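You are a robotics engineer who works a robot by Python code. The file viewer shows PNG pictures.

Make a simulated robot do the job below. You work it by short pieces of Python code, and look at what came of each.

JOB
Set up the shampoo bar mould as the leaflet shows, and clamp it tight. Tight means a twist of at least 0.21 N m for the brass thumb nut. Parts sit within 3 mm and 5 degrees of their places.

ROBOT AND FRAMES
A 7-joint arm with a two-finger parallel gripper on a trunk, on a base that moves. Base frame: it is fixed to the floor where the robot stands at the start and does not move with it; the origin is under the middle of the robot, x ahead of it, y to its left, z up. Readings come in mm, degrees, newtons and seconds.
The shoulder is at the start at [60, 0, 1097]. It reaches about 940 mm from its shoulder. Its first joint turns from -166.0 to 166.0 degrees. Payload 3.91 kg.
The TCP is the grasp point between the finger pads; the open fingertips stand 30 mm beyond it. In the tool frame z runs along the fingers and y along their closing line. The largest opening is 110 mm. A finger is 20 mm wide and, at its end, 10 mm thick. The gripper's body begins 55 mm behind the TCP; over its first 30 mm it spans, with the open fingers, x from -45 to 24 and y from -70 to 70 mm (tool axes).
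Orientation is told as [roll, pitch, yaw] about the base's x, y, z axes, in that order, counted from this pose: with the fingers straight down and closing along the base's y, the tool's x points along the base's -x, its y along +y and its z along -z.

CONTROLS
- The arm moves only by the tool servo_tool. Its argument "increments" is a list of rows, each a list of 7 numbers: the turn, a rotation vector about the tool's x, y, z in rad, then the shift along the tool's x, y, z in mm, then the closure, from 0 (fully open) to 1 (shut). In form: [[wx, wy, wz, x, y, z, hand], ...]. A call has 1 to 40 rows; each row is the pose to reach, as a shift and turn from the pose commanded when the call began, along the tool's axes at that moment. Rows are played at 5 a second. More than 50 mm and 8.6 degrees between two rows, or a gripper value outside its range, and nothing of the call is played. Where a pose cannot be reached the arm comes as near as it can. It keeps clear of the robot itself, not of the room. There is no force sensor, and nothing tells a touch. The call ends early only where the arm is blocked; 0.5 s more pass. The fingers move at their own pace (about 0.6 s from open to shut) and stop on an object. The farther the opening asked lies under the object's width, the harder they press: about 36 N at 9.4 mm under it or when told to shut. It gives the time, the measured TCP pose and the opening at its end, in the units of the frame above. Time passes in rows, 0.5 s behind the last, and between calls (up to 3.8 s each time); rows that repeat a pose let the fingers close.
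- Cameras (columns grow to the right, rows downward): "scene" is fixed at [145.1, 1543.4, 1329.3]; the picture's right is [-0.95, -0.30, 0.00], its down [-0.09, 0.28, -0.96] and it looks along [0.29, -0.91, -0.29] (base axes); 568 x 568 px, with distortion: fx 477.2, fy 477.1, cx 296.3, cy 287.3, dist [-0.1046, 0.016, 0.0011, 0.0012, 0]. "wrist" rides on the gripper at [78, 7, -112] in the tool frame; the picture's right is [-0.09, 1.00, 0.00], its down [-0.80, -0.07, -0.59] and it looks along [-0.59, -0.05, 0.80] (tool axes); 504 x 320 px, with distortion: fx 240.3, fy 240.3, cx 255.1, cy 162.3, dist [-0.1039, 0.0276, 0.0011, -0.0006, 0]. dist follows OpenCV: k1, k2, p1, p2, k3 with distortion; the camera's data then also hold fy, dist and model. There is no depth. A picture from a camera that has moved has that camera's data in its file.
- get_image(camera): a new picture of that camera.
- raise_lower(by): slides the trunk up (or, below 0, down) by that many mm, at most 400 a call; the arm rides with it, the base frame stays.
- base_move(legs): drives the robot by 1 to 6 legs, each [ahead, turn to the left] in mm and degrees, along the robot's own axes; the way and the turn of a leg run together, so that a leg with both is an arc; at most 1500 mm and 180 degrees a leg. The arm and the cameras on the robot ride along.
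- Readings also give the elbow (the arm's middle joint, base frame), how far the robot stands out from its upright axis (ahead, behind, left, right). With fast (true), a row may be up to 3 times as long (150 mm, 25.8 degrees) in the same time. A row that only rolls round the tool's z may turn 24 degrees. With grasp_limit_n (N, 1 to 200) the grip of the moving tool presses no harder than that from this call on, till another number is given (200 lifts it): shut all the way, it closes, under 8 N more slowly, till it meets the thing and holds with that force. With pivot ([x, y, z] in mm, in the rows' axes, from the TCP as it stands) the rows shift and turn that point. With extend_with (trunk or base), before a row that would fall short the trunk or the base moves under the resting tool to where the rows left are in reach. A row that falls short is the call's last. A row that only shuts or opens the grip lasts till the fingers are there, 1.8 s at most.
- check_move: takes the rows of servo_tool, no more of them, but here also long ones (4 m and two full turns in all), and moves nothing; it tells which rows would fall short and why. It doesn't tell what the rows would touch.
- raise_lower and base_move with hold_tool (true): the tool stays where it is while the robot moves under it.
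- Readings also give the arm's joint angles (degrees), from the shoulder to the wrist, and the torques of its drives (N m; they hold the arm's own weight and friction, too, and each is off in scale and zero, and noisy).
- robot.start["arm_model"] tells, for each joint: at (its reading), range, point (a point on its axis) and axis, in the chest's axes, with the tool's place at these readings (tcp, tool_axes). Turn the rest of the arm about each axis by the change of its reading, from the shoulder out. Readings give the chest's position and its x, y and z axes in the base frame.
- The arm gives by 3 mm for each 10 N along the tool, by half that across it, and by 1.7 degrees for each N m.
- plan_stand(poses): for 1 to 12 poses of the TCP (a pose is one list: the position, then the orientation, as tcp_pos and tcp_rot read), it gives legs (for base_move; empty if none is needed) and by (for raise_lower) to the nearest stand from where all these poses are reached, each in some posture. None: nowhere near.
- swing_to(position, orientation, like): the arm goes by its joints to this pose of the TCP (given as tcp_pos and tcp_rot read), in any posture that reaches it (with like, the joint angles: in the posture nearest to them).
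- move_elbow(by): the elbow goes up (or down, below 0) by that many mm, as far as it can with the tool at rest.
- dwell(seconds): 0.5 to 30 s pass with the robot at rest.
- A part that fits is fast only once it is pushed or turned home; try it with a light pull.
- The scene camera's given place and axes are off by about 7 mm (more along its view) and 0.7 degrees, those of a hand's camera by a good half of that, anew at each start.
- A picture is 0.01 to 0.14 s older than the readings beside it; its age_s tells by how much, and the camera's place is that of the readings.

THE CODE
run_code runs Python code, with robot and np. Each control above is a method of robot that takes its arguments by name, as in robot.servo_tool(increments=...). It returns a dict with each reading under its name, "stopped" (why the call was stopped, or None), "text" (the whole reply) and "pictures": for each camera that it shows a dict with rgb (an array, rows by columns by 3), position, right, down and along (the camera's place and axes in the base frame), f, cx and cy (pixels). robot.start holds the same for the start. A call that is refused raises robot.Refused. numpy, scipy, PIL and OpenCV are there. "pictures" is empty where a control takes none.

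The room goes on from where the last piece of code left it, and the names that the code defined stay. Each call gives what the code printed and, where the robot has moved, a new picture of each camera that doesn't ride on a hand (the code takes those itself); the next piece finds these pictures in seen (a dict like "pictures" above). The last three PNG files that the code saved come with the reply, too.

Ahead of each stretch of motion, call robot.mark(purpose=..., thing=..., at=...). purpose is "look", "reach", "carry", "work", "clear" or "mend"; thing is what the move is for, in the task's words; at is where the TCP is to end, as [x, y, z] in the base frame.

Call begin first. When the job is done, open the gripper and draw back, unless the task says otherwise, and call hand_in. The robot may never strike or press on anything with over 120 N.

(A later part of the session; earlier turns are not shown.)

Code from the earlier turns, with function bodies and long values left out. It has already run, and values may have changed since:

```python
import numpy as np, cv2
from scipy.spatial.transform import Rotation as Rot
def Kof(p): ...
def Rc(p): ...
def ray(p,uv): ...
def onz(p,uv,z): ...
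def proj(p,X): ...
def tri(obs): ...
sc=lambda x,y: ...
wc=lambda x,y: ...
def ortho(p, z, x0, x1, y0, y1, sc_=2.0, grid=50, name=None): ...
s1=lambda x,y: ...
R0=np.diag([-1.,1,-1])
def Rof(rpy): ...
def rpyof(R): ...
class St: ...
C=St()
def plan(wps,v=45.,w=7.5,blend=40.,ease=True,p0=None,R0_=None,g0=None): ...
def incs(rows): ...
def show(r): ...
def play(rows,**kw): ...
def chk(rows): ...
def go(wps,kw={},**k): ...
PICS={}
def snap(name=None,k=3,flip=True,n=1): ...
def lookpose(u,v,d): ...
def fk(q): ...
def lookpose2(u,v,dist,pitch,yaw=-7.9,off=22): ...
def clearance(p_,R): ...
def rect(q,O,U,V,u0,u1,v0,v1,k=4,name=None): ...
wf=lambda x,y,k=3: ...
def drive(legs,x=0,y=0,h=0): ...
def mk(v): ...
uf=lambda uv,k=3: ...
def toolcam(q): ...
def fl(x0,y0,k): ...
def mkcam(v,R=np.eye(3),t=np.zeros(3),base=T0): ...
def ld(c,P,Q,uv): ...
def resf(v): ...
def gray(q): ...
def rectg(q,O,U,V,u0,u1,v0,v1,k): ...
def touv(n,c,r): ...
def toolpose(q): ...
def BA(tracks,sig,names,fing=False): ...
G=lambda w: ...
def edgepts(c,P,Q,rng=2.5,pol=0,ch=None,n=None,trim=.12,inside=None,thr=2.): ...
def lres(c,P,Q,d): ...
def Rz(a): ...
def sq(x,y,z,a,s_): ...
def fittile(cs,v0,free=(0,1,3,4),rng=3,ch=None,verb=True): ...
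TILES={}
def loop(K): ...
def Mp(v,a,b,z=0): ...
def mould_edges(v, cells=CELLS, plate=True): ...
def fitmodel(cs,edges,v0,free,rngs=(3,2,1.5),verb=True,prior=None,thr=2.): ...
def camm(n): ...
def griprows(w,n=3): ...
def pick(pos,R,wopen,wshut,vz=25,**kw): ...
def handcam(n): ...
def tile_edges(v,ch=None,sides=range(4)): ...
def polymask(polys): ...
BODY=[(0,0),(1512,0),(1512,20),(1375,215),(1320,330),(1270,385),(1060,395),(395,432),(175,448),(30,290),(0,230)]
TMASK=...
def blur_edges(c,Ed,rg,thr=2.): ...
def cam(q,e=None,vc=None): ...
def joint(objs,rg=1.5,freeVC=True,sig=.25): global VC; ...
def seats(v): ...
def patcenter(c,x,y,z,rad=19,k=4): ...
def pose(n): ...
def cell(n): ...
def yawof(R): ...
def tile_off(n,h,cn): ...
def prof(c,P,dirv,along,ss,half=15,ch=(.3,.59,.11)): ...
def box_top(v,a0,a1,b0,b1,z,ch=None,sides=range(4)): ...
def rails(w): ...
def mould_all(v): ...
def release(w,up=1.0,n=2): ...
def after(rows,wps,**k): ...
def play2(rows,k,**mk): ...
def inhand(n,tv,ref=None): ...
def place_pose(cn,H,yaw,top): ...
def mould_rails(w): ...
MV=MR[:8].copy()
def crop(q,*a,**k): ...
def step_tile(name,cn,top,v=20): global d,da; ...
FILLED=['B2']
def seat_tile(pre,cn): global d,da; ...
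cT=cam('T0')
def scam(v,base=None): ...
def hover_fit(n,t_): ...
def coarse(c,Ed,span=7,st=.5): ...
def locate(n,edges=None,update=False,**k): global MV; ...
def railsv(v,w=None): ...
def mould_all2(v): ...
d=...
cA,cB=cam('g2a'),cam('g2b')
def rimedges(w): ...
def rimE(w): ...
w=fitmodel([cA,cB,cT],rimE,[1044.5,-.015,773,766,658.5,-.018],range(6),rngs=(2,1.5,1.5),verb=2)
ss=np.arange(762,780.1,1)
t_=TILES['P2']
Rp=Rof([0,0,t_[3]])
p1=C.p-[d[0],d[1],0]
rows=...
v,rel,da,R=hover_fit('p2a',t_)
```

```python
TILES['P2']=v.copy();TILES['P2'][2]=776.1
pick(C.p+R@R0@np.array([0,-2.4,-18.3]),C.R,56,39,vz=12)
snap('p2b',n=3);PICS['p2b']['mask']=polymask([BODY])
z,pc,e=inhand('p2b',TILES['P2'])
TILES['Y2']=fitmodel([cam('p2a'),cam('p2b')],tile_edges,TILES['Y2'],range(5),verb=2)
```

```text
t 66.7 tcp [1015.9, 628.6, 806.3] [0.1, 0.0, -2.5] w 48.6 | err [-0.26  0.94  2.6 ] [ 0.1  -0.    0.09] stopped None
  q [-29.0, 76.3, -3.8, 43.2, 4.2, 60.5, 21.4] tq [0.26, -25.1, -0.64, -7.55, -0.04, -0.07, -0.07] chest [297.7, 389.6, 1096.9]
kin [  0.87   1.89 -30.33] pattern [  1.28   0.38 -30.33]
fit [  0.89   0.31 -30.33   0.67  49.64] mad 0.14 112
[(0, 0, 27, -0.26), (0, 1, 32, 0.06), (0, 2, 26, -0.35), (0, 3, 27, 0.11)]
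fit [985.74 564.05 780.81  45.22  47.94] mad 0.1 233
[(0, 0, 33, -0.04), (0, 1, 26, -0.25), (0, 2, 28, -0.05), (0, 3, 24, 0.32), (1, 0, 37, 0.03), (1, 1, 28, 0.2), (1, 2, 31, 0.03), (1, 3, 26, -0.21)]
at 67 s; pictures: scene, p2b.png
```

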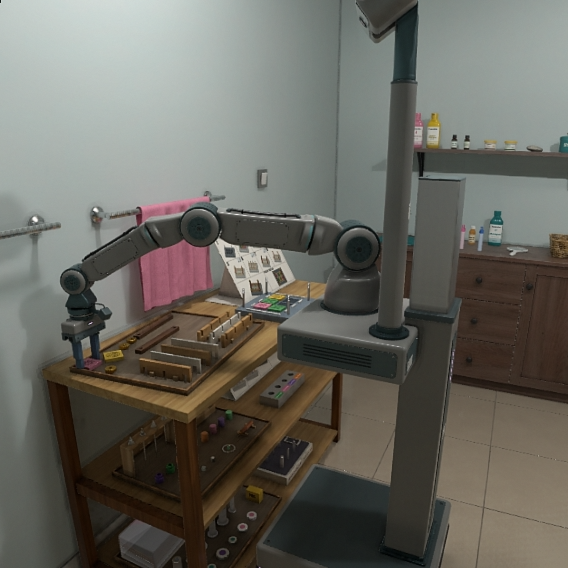

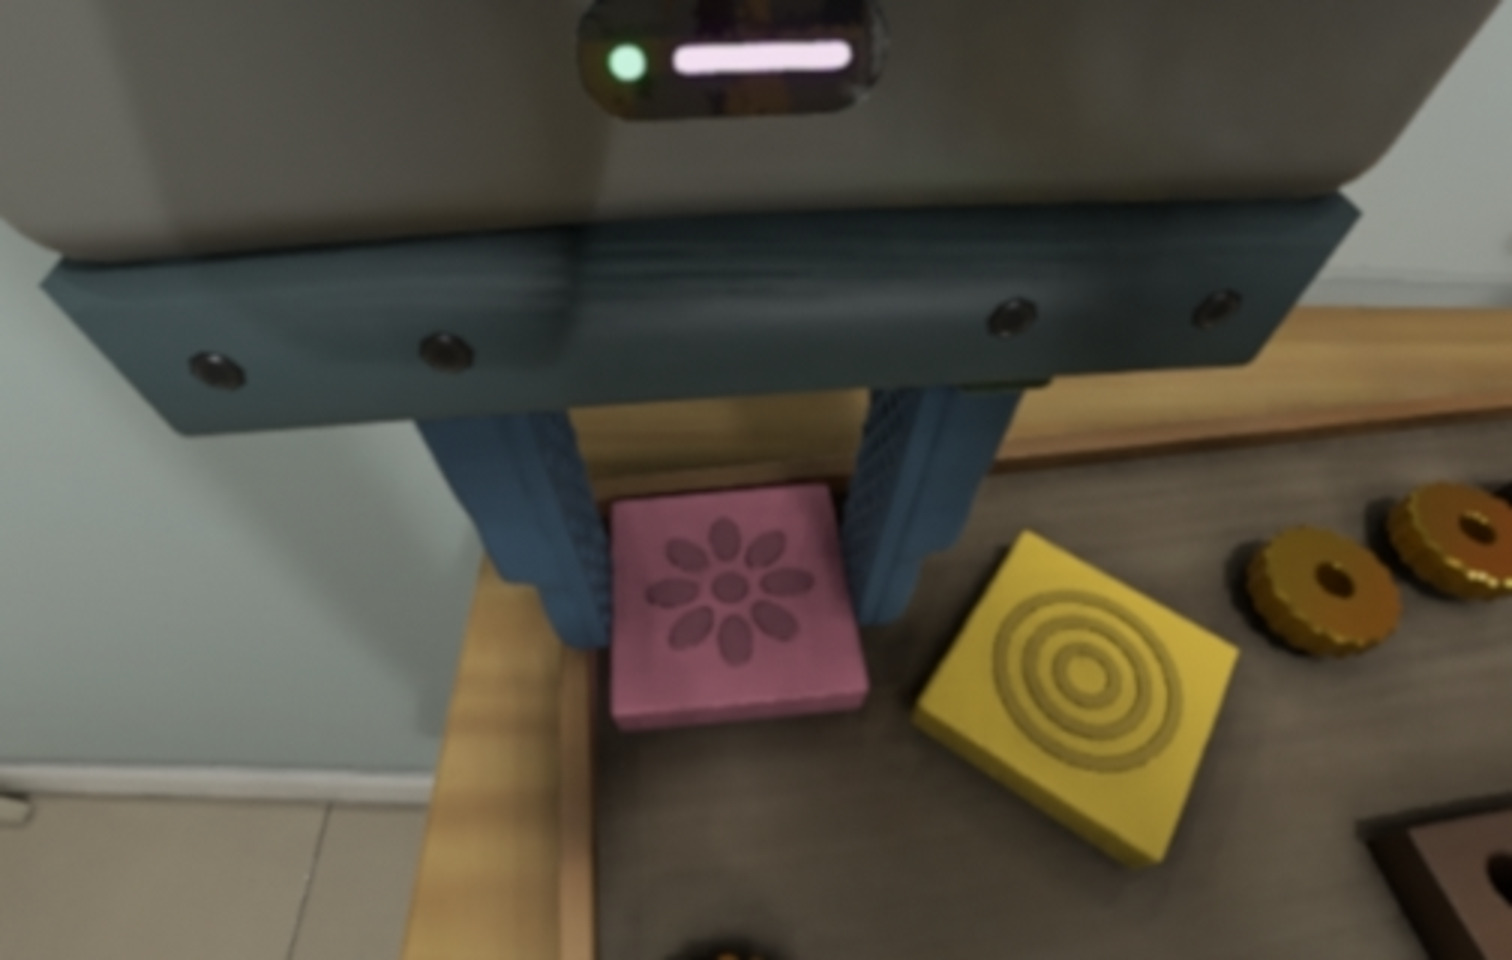

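```python
robot.mark(purpose='work',thing='pink pattern tile',at=(C.p+[0,-9,3]).tolist())
go([(C.p+[0,0,3.6],None,None,4),(C.p+[.3,-8.5,3.6],None,None,6)])
snap('p2c',n=3);PICS['p2c']['mask']=polymask([BODY])
hc=handcam('p2c');hc['mask']=None
e=fitmodel([hc],tile_edges,[1,.3,-30,0,49.55],(0,1,2,3),verb=2)
print(fitmodel([cam('p2c')],tile_edges,[986.3,561.3,776,45.2,49.55],(0,1,2,3),verb=2))
print(fitmodel([cam('p2b')],tile_edges,[986.3,561.3,776,45.2,49.55],(0,1,2,3),verb=2))
print(fitmodel([cam('p2a')],tile_edges,[986.3,561.3,776,45.2,49.55],(0,1,2,3),verb=2))
```

```text
t 67.9 tcp [1016.3, 619.6, 808.0] [0.1, 0.1, -2.5] w 48.6 | err [-0.16  0.44  0.7 ] [0.1  0.1  0.09] stopped None
  q [-28.4, 75.5, -3.8, 44.6, 4.2, 60.0, 20.7] tq [0.26, -26.61, 0.09, -8.15, -0.04, 0.12, -0.18] chest [298.1, 389.8, 1096.9]
fit [  0.74   0.29 -30.18   0.62  49.55] mad 0.14 112
[(0, 0, 27, -0.13), (0, 1, 32, 0.04), (0, 2, 26, -0.44), (0, 3, 27, 0.09)]
fit [986.88 561.4  776.7   45.11  49.55] mad 0.05 122
[(0, 0, 36, 0.0), (0, 1, 29, 0.01), (0, 2, 31, 0.01), (0, 3, 26, 0.0)]
[986.88 561.4  776.7   45.11  49.55]
fit [986.97 561.59 776.47  45.15  49.55] mad 0.05 123
[(0, 0, 37, 0.01), (0, 1, 29, -0.01), (0, 2, 31, 0.01), (0, 3, 26, -0.02)]
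[986.97 561.59 776.47  45.15  49.55]
fit [987.21 561.63 775.85  45.17  49.55] mad 0.05 111
[(0, 0, 33, -0.02), (0, 1, 26, 0.04), (0, 2, 28, -0.03), (0, 3, 24, 0.03)]
[987.21 561.63 775.85  45.17  49.55]
at 68 s; pictures: scene, p2c.png
```

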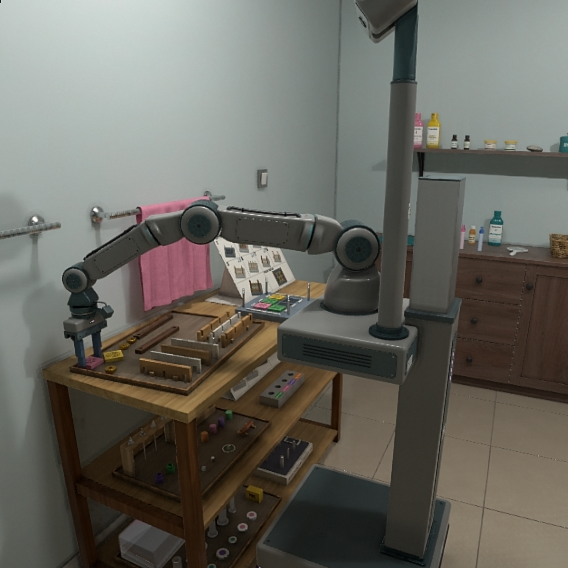

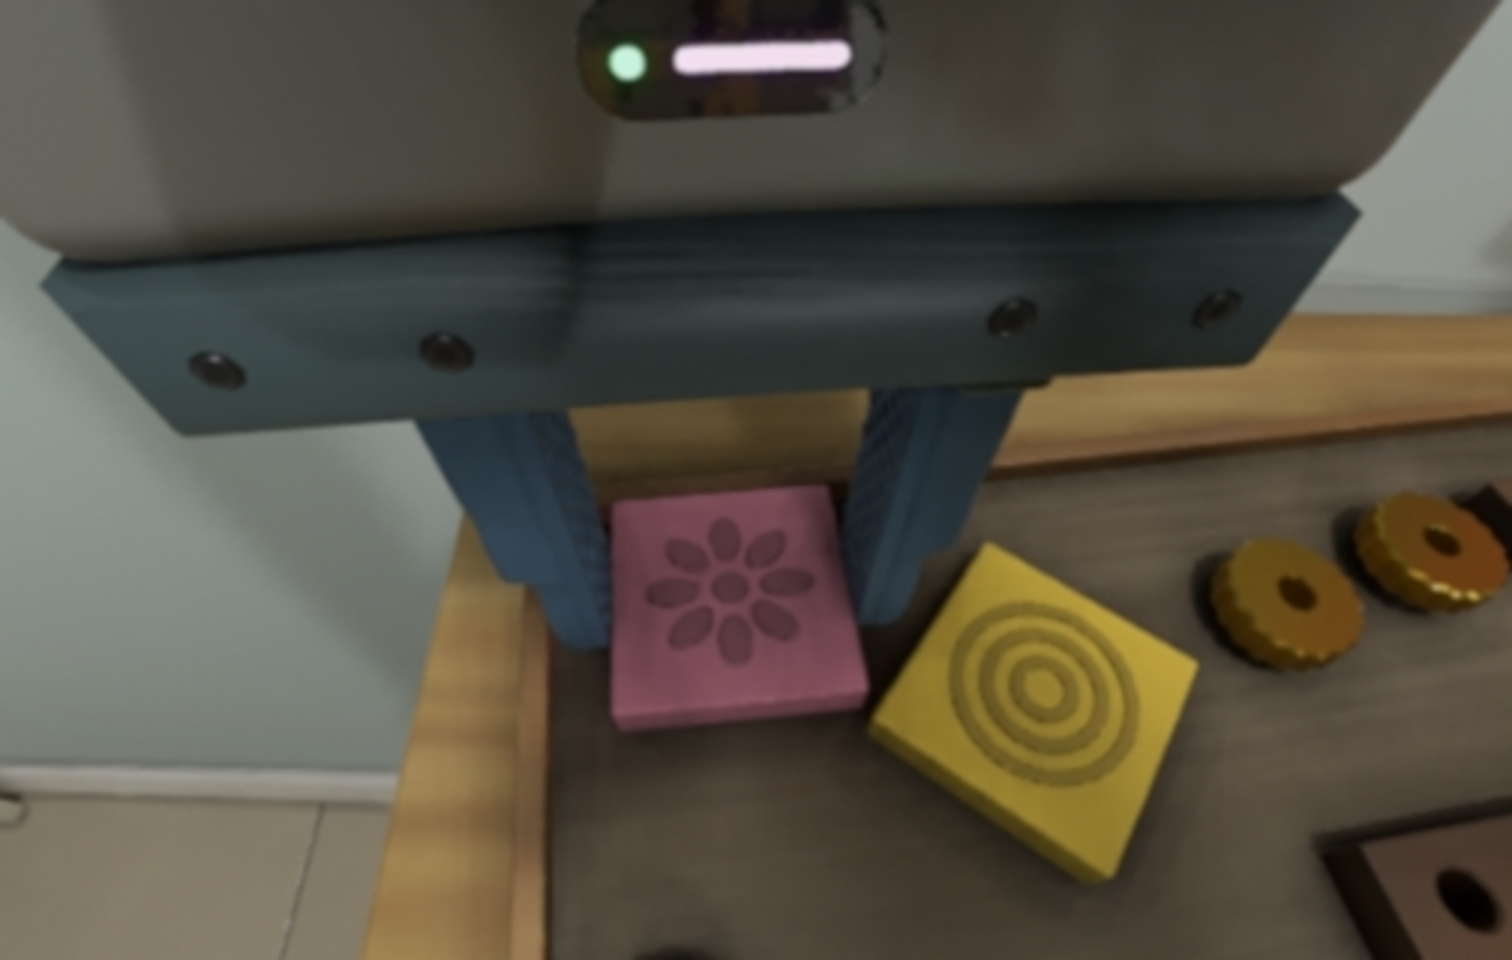

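```python
TIP=33.0
p0=C.p.copy()
robot.mark(purpose='reach',thing='pink pattern tile',at=(p0+[0,0,-5]).tolist())
rows=[(p0+[0,0,-1.3],C.R,C.g),(p0+[0,0,-1.3],C.R,G(53)),(p0+[0,0,-1.3],C.R,G(53)),(p0+[0,-.3,-4.6],C.R,G(53)),(p0+[0,-.3,-4.6],C.R,G(53)),(p0+[0,-.3,-4.6],C.R,G(39)),(p0+[0,-.3,-4.6],C.R,G(39))]
play(rows)
snap('p2d',n=3);PICS['p2d']['mask']=polymask([BODY])
hc=handcam('p2d');hc['mask']=None
e=fitmodel([hc],tile_edges,[1,.3,-27,0,49.55],(0,1,2,3),verb=2)
vy=fitmodel([cam('p2d')],tile_edges,[986.3,561.3,776,45.2,49.55],(0,1,2,3),verb=2)
R,t=pose('p2d');print(vy[2]-t[2],patcenter(hc,1,.3,vy[2]-t[2]))
```

```text
t 69.7 tcp [1015.7, 620.5, 804.5] [0.1, 0.1, -2.5] w 48.6 | err [-0.76  1.64  1.8 ] [0.1  0.1  0.09] stopped None
  q [-28.3, 75.9, -3.8, 44.5, 4.2, 59.7, 20.6] tq [0.78, -25.89, -0.33, -7.94, -0.14, 0.05, -0.06] chest [297.9, 389.7, 1096.9]
fit [  1.39   0.2  -27.35   0.36  49.55] mad 0.14 112
[(0, 0, 27, -0.25), (0, 1, 33, 0.02), (0, 2, 25, -0.38), (0, 3, 27, 0.05)]
fit [986.68 561.96 777.28  45.2   49.55] mad 0.05 125
[(0, 0, 37, 0.03), (0, 1, 30, -0.03), (0, 2, 31, 0.04), (0, 3, 27, -0.04)]
-27.142733686786073 [  1.66   0.37 -27.14]
at 70 s; pictures: scene, p2d.png
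```

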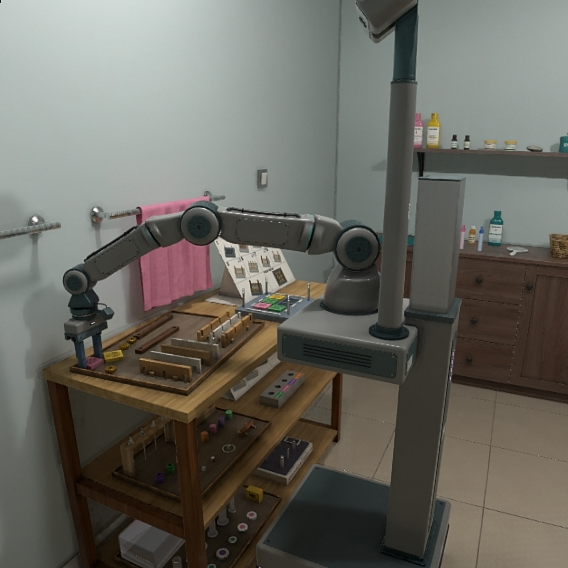

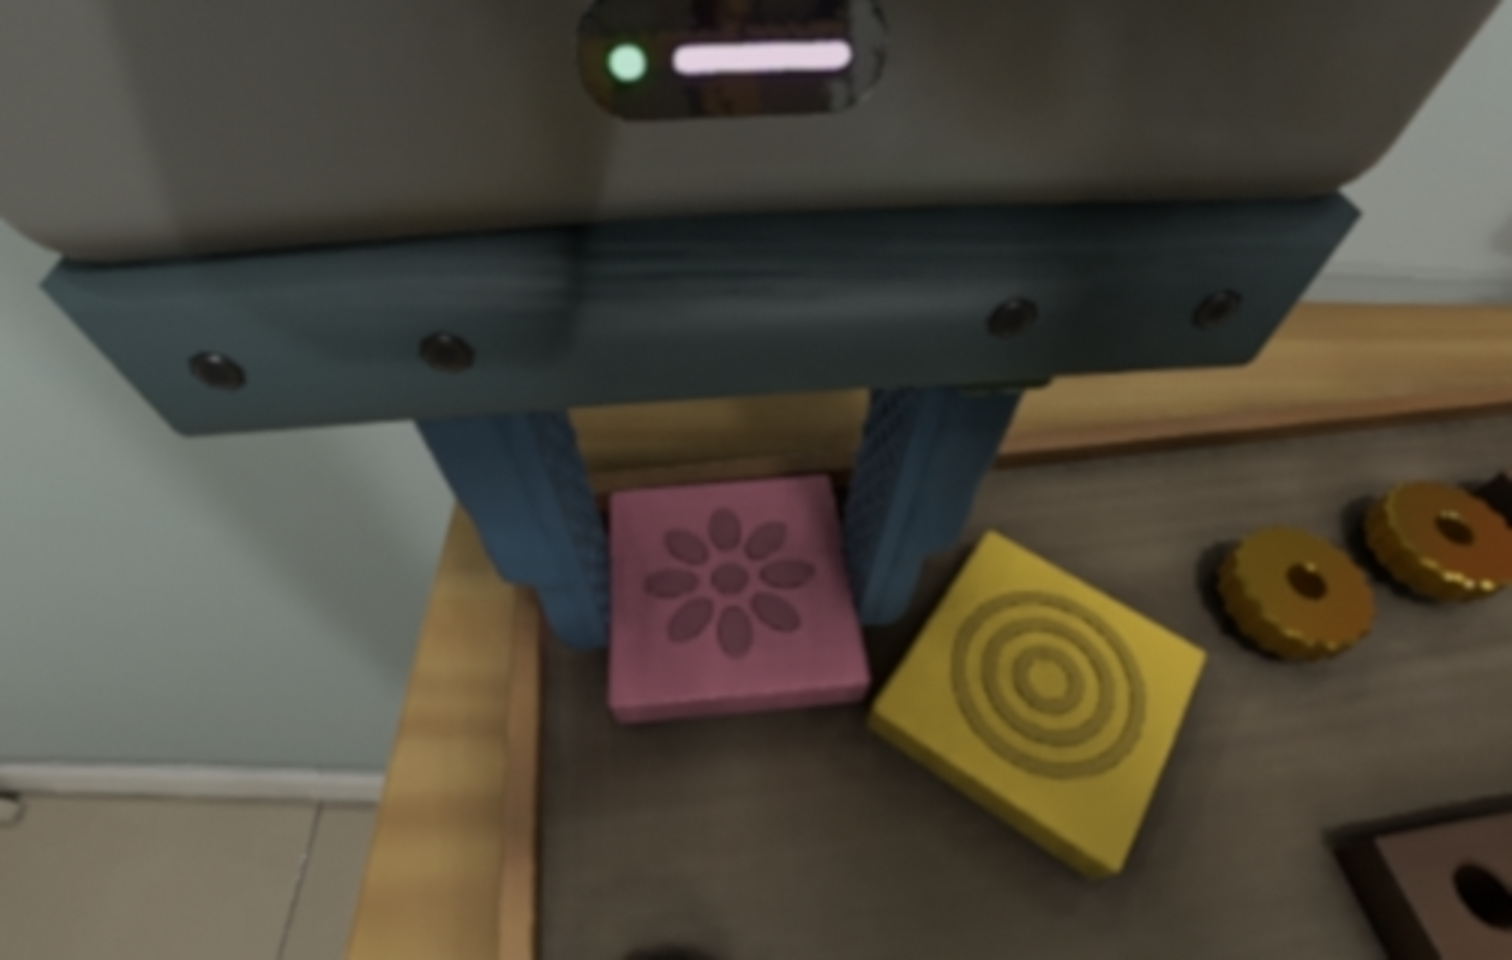

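```python
H=np.array([1.55,.37,-27.2,.3])
p_,R=place_pose('F3',H,MV[3],13);p_+=[.7,-.8,0];print(p_)
robot.mark(purpose='carry',thing='pink pattern tile',at=(p_-[0,0,5]).tolist())
go([(C.p+[-1,0,30],None,None,25),(C.p+[-25,-35,85],None,None),([725,130,910],R,None),([p_[0]+3,p_[1]+12,890],R,None),(p_+[0,0,40],R,None),(p_,R,None,20)])
snap('p2e',n=3);PICS['p2e']['mask']=TMASK
locate('p2e',mould_all2);print(patcenter(handcam('p2e'),H[0],H[1],H[2]));d,da=tile_off('p2e',H,'F3')
```

```text
[667.85 -55.41 821.15]
t 74.6 tcp [668.8, -54.1, 822.0] [0.1, 0.0, -7.0] w 48.6 | err [0.95 1.31 0.85] [ 0.1  -0.01  0.17] stopped None
  q [46.0, 51.3, -2.2, 97.2, 3.5, 31.7, -50.4] tq [0.48, -21.63, -0.28, -5.54, 0.0, -0.04, -0.09] chest [299.1, 389.6, 1095.6]
p2e coarse 17.3 1.0 0.5 e [-0.49 -0.38 -0.46 -0.01  0.01  0.02] true-cmd [-0.18  0.58 -0.1 ]
[  1.67   0.35 -27.2 ]
tile - seat (mould axes) [ 0.55 -0.12] top above rim 12.9 yaw 0.15
at 75 s; pictures: scene, p2e.png
```

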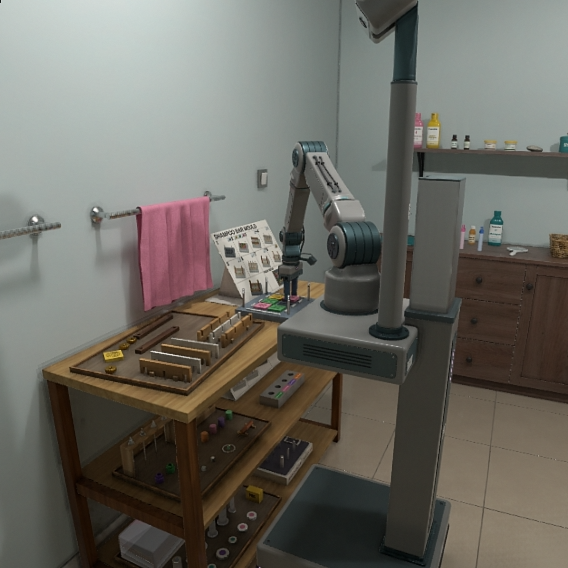

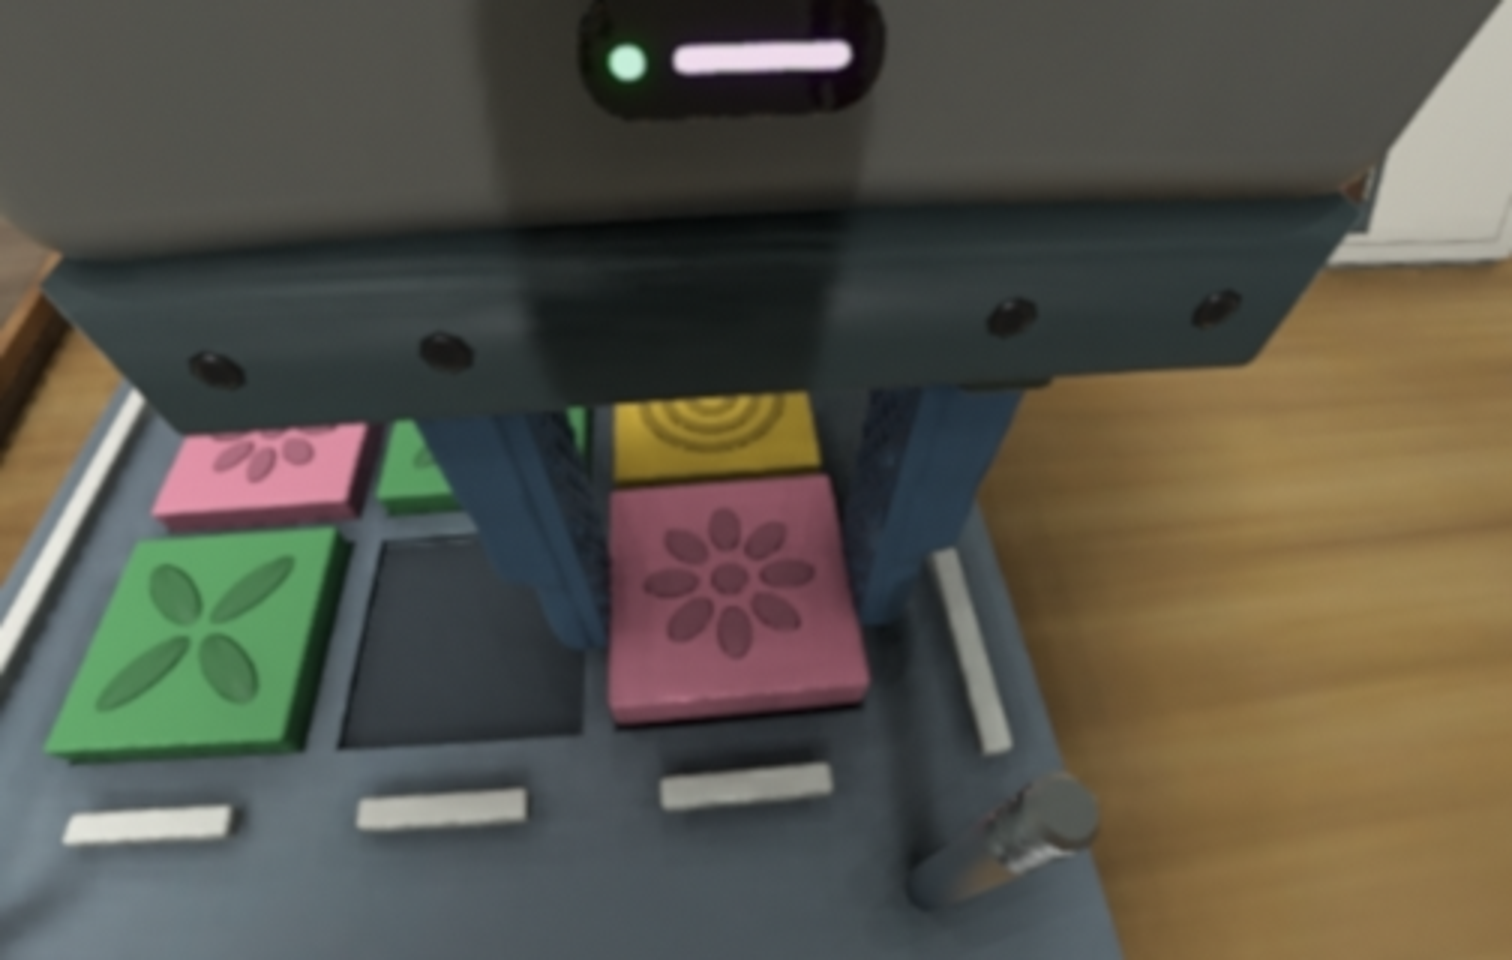

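```python
def tile_edges6(v,ch=None):
    Rt=Rz(v[3])@Rot.from_euler('xy',v[5:7],degrees=True).as_matrix()
    K=v[:3]+np.array([[1,1,0],[-1,1,0],[-1,-1,0],[1,-1,0]])*v[4]/2@Rt.T
    return [(K[k],K[(k+1)%4],1,v[:3],ch) for k in range(4)]
def check_tile(ns,cn,ch=None,free=(0,1,2,3,5,6)):
    g=cell(cn);v=fitmodel([cam(n) for n in ns],lambda v:tile_edges6(v,ch),[g[0],g[1],g[2]+8,MV[3],49.5,0,0],free,verb=0)
    print(cn,'offset',Rz(-MV[3])@(v[:3]-g),'yaw',round(v[3]-MV[3],2),'tilt',v[5:]);return v
check_tile(['p2e'],'F1',(0,1,0));check_tile(['p2e'],'F1',(0,1,0),(0,1,2,3))
g=cell('F1');crop('p2e',20,400,620,860,7,'c.png',loop(sq(g[0],g[1],g[2]+8,MV[3],49.5)),gam=.7);
d[:2]*=.7;da*=.5;step_tile('p2f','F3',7.2,4)
```

```text
F1 offset [-0.23  0.22  7.84] yaw 0.06 tilt [-0.08 -0.06]
F1 offset [-0.21  0.25  7.82] yaw 0.1 tilt [0. 0.]
t 75.5 tcp [666.7, -54.7, 817.4] [0.1, 0.0, -7.0] w 48.6 | err [-0.77  0.58  1.95] [ 0.1  -0.01  0.25] stopped None
  q [46.1, 51.8, -2.2, 97.1, 3.5, 31.2, -50.5] tq [0.41, -21.01, -0.5, -5.48, -0.13, 0.03, -0.06] chest [299.0, 389.7, 1095.6]
p2f coarse 17.2 0.0 0.0 e [-0.31 -0.21 -1.05 -0.03  0.   -0.04] true-cmd [-0.61  0.4   0.6 ]
in hand [  1.67   0.35 -27.2 ]
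tile - seat (mould axes) [-0.24 -0.27] top above rim 7.91 yaw 0.12
at 76 s; pictures: scene, c.png, p2f.png
```

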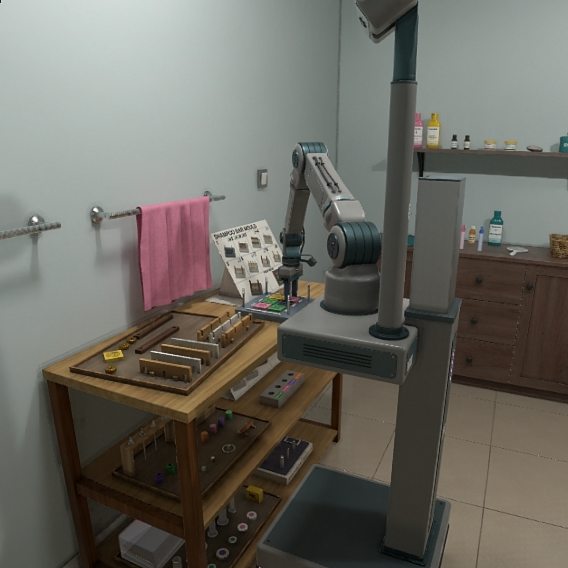

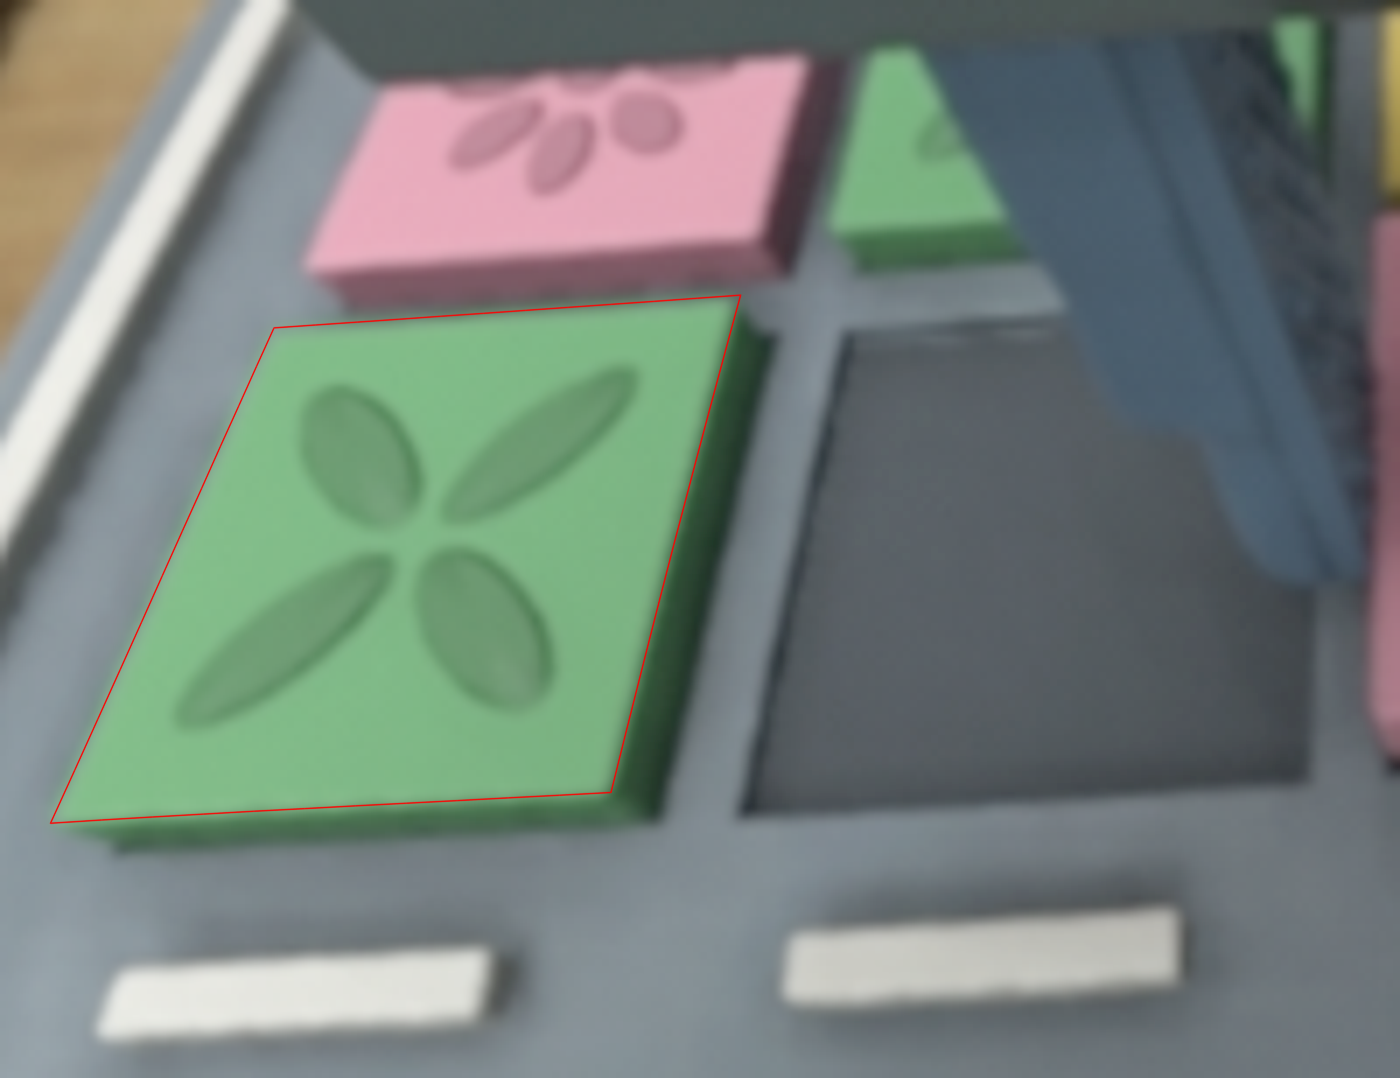

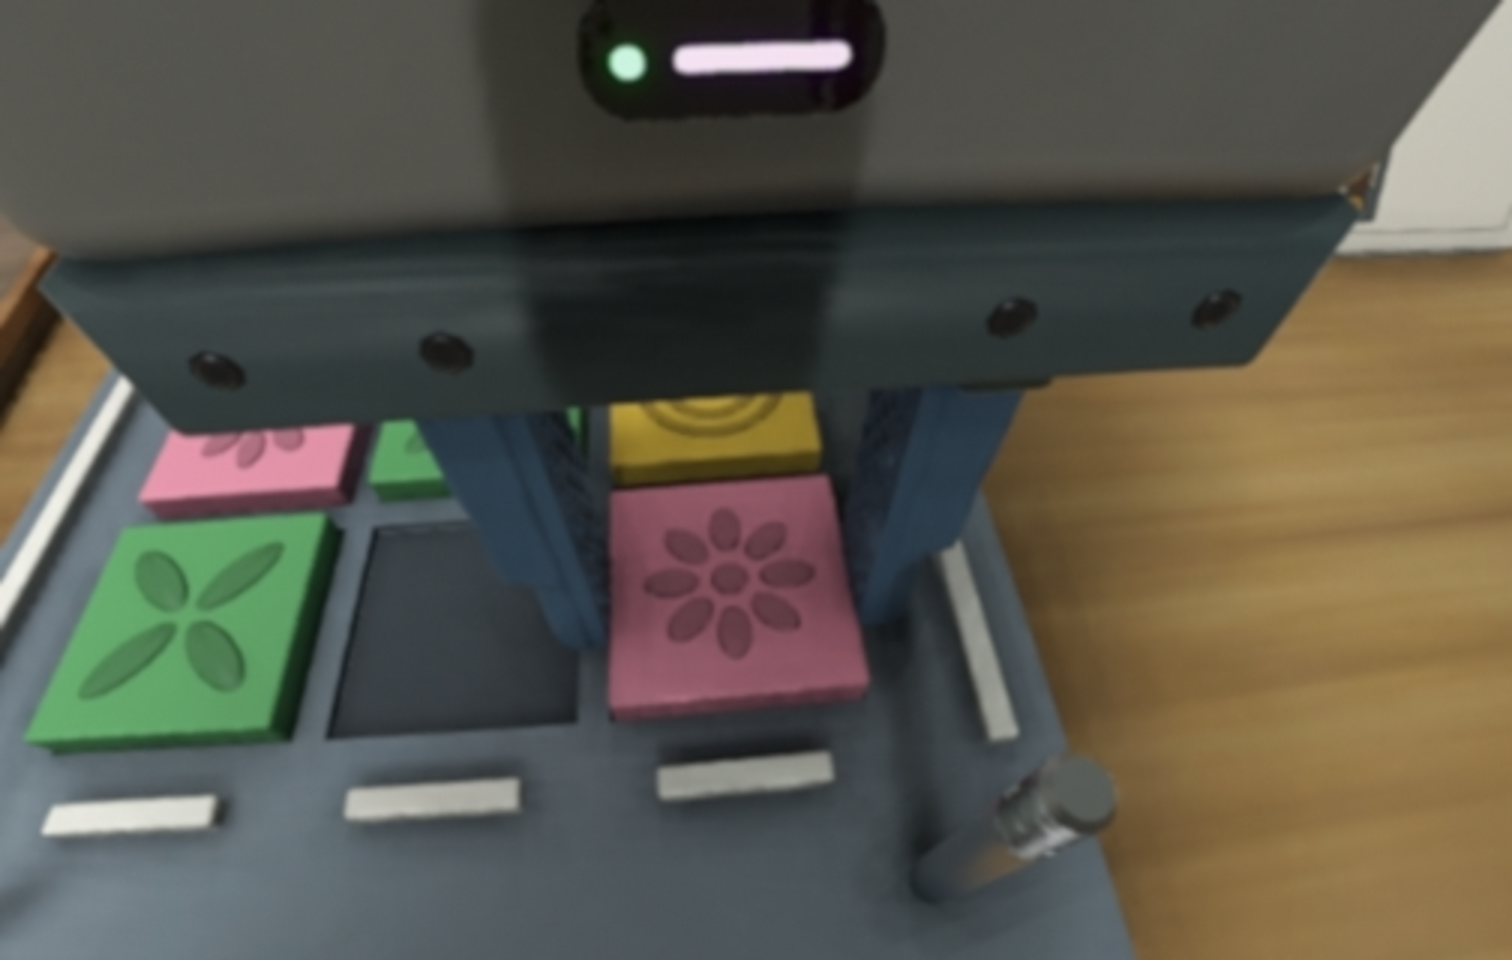

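```python
FILLED.append('F3')
t_=np.array([987,561.5,776.2,45.15,49.55]);Rp=Rof([0,0,t_[3]-90])
robot.mark(purpose='clear',thing='pink pattern tile',at=(C.p+[0,0,80]).tolist())
p1=C.p.copy()
rows=[(p1+[0,0,.8],C.R,G(55))]*2
rows=after(rows,[(p1+[0,0,25],None,None,25),(p1+[5,10,86],None,None),([735,130,905],None,G(58)),([970,530,880],Rp,G(58)),([t_[0],t_[1],852],Rp,G(58)),([t_[0],t_[1],820],Rp,G(58),25)])
robot.mark(purpose='reach',thing='yellow pattern tile',at=[t_[0],t_[1],806])
play(rows)
v,rel,da,R=hover_fit('y2a',t_)
v=fitmodel([cam('y2a')],tile_edges,t_,(0,1,2,3),verb=2);R,t=pose('y2a');rel=R0@R.T@(v[:3]-t);print(rel)
```

```text
t 80.9 tcp [988.9, 562.4, 822.4] [0.0, -0.2, -44.7] w 57.5 | err [1.9 0.9 2.4] [-0.14 -0.14  0.15] stopped None
  q [-30.0, 65.9, -13.5, 64.5, 15.6, 51.1, 52.2] tq [0.33, -25.34, -2.06, -6.6, -0.07, -0.08, -0.08] chest [299.1, 389.9, 1095.6]
fit [986.97 561.46 776.2   45.17  49.67] mad 0.08 105
[(0, 0, 30, -0.05), (0, 1, 25, 0.06), (0, 2, 25, -0.08), (0, 3, 25, 0.08)]
rel [ -0.11  -1.38 -45.27] -0.028791372122725534
fit [986.86 561.59 776.56  45.17  49.55] mad 0.08 105
[(0, 0, 30, -0.05), (0, 1, 25, 0.06), (0, 2, 25, -0.08), (0, 3, 25, 0.08)]
[ -0.28  -1.37 -44.91]
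at 81 s; pictures: scene, y2a.png
```

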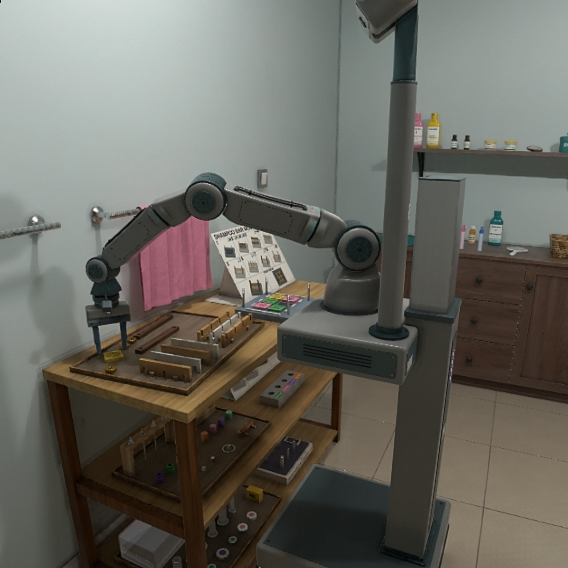

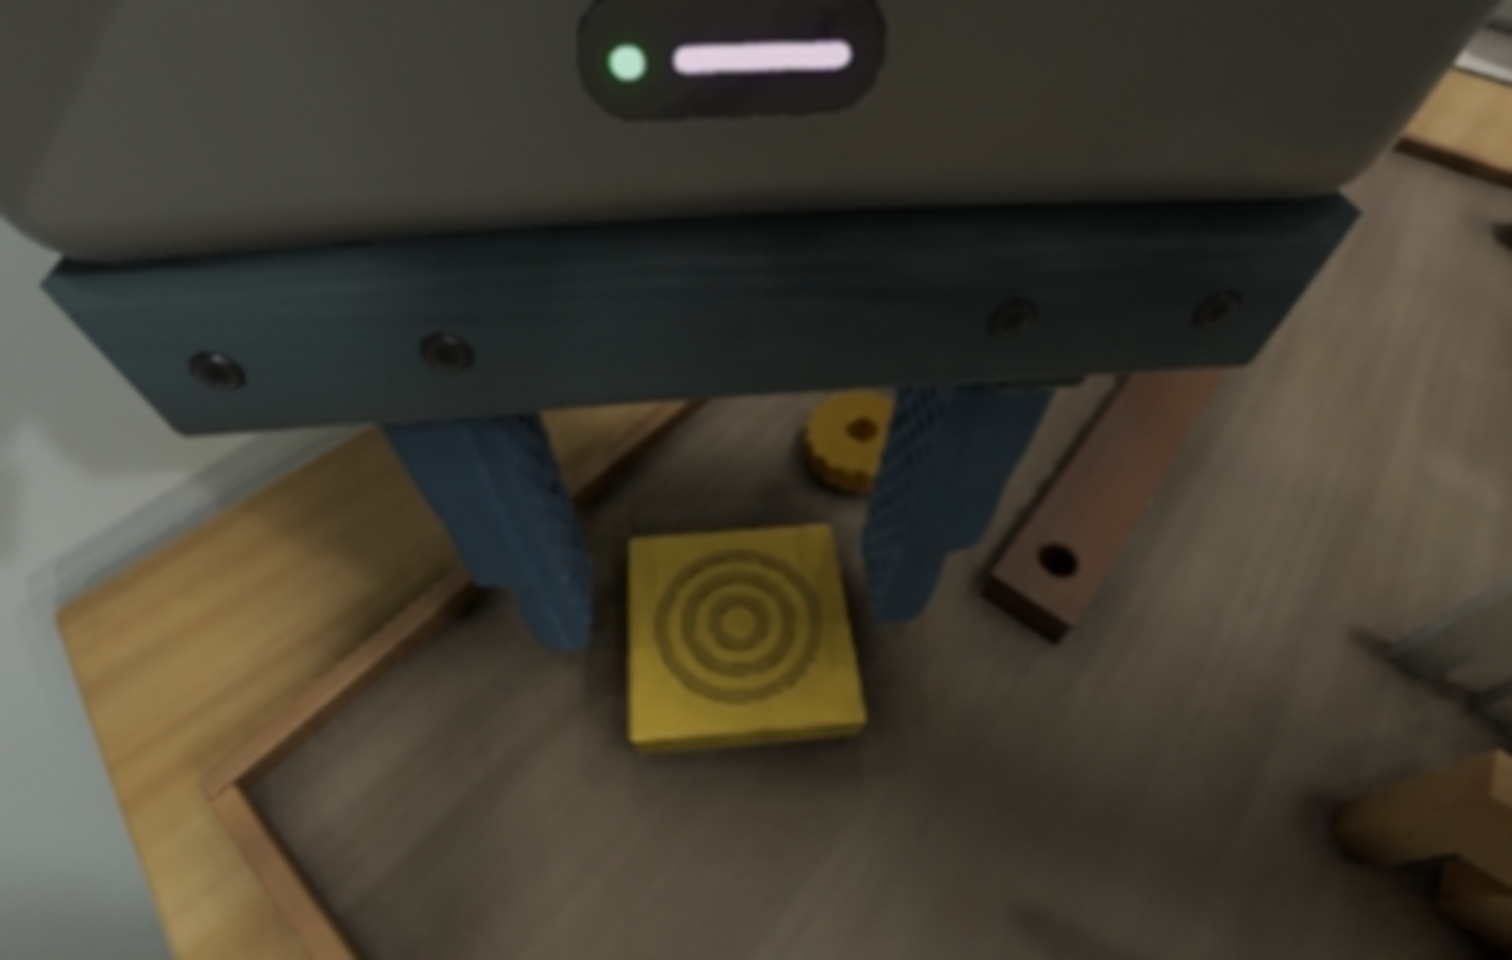

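```python
TILES['Y2']=v
pick(C.p+R@R0@np.array([rel[0]*.6,(rel[1]-.35)*.7,rel[2]+29.3]),C.R,56,39,vz=12)
snap('y2b',n=3);PICS['y2b']['mask']=polymask([BODY])
z,pc,e=inhand('y2b',TILES['Y2'])
hc=handcam('y2b');hc['mask']=None
e=fitmodel([hc],tile_edges,[pc[0],.3,z[2],0,49.55],(0,1,2,3),verb=2)
```

```text
t 82.5 tcp [985.2, 561.8, 804.3] [-0.1, -0.2, -44.7] w 48.2 | err [-0.87  1.07 -0.09] [-0.21 -0.07  0.15] stopped None
  q [-29.9, 67.5, -13.2, 64.4, 15.8, 49.7, 52.0] tq [0.32, -24.4, -1.63, -7.46, -0.05, 0.01, -0.03] chest [299.1, 389.9, 1095.6]
kin [  1.04   1.24 -27.63] pattern [  0.54   0.35 -27.63]
fit [  0.31   0.24 -27.63  -0.15  49.57] mad 0.14 112
[(0, 0, 27, -0.16), (0, 1, 33, 0.01), (0, 2, 25, -0.1), (0, 3, 27, -0.01)]
fit [  0.28   0.25 -27.56  -0.15  49.55] mad 0.14 112
[(0, 0, 27, -0.16), (0, 1, 33, 0.01), (0, 2, 25, -0.1), (0, 3, 27, -0.01)]
at 83 s; pictures: scene, y2b.png
```

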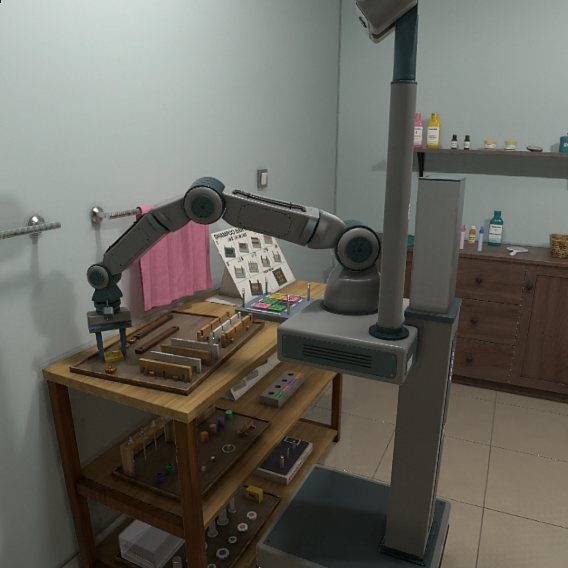

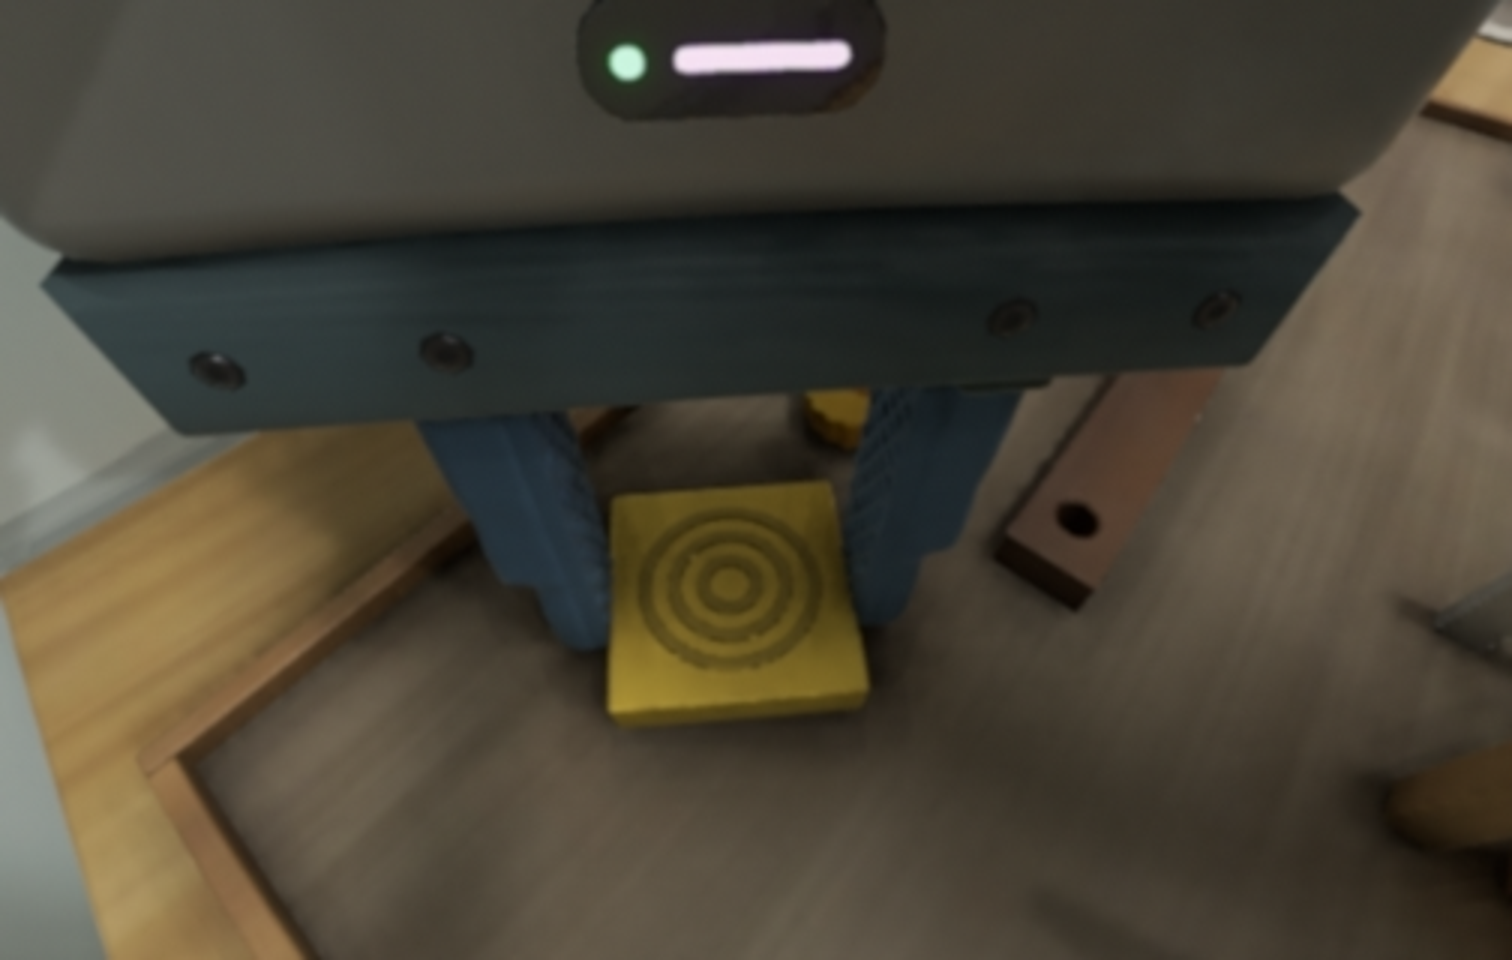

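```python
H=np.array([.42,.35,-27.6,-.15])
p_,R=place_pose('F2',H,MV[3],17);p_+=[.5,-.6,0];print(p_)
robot.mark(purpose='carry',thing='yellow pattern tile',at=(p_-[0,0,3]).tolist())
go([(C.p+[-1,0,30],None,None,25),(C.p+[-25,-35,85],None,None),([725,140,910],R,None),([p_[0]+3,p_[1]+12,890],R,None),(p_+[0,0,40],R,None),(p_,R,None,20)])
snap('y2c',n=3);PICS['y2c']['mask']=TMASK
locate('y2c',mould_all2);print(patcenter(handcam('y2c'),H[0],H[1],H[2]));d,da=tile_off('y2c',H,'F2')
d[:2]*=.8;da*=.6;step_tile('y2d','F2',13.9,8)
check_tile(['y2c','y2d'],'F1',(0,1,0),(0,1,2,3));check_tile(['y2c','y2d'],'F3',(1,0,0),(0,1,2,3));
```

```text
[675.6    1.33 825.55]
t 86.8 tcp [676.8, 1.5, 826.0] [-0.1, -0.1, -6.9] w 48.2 | err [1.2  0.17 0.45] [-0.11 -0.09 -0.18] stopped None
  q [41.6, 47.4, -2.0, 106.1, 3.5, 26.5, -46.4] tq [0.21, -20.49, -0.47, -5.25, -0.06, -0.08, -0.05] chest [299.4, 390.3, 1096.9]
y2c coarse 15.6 0.5 0.5 e [-0.72 -0.62 -0.3   0.04  0.01  0.02] true-cmd [-0.69 -1.04 -0.  ]
[  0.64   0.35 -27.6 ]
tile - seat (mould axes) [ 0.06 -1.67] top above rim 17.0 yaw -0.13
t 87.5 tcp [675.6, 2.8, 823.0] [-0.1, -0.1, -6.9] w 48.2 | err [-0.11  0.13  0.55] [-0.11 -0.09 -0.25] stopped None
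  q [41.6, 47.5, -2.0, 106.4, 3.5, 26.1, -46.4] tq [-0.22, -19.61, -0.4, -4.97, -0.05, -0.05, -0.05] chest [299.4, 390.3, 1096.9]
y2d coarse 15.6 0.5 0.5 e [-0.23 -0.46 -0.1   0.05 -0.    0.05] true-cmd [-1.3  -0.39  0.97]
in hand [  0.64   0.34 -27.6 ]
tile - seat (mould axes) [-0.67  0.23] top above rim 14.88 yaw -0.15
F1 offset [-0.26  0.24  7.78] yaw -0.14 tilt [0. 0.]
F3 offset [-0.42 -0.38  7.84] yaw 0.52 tilt [0. 0.]
at 88 s; pictures: scene, y2c.png, y2d.png
```

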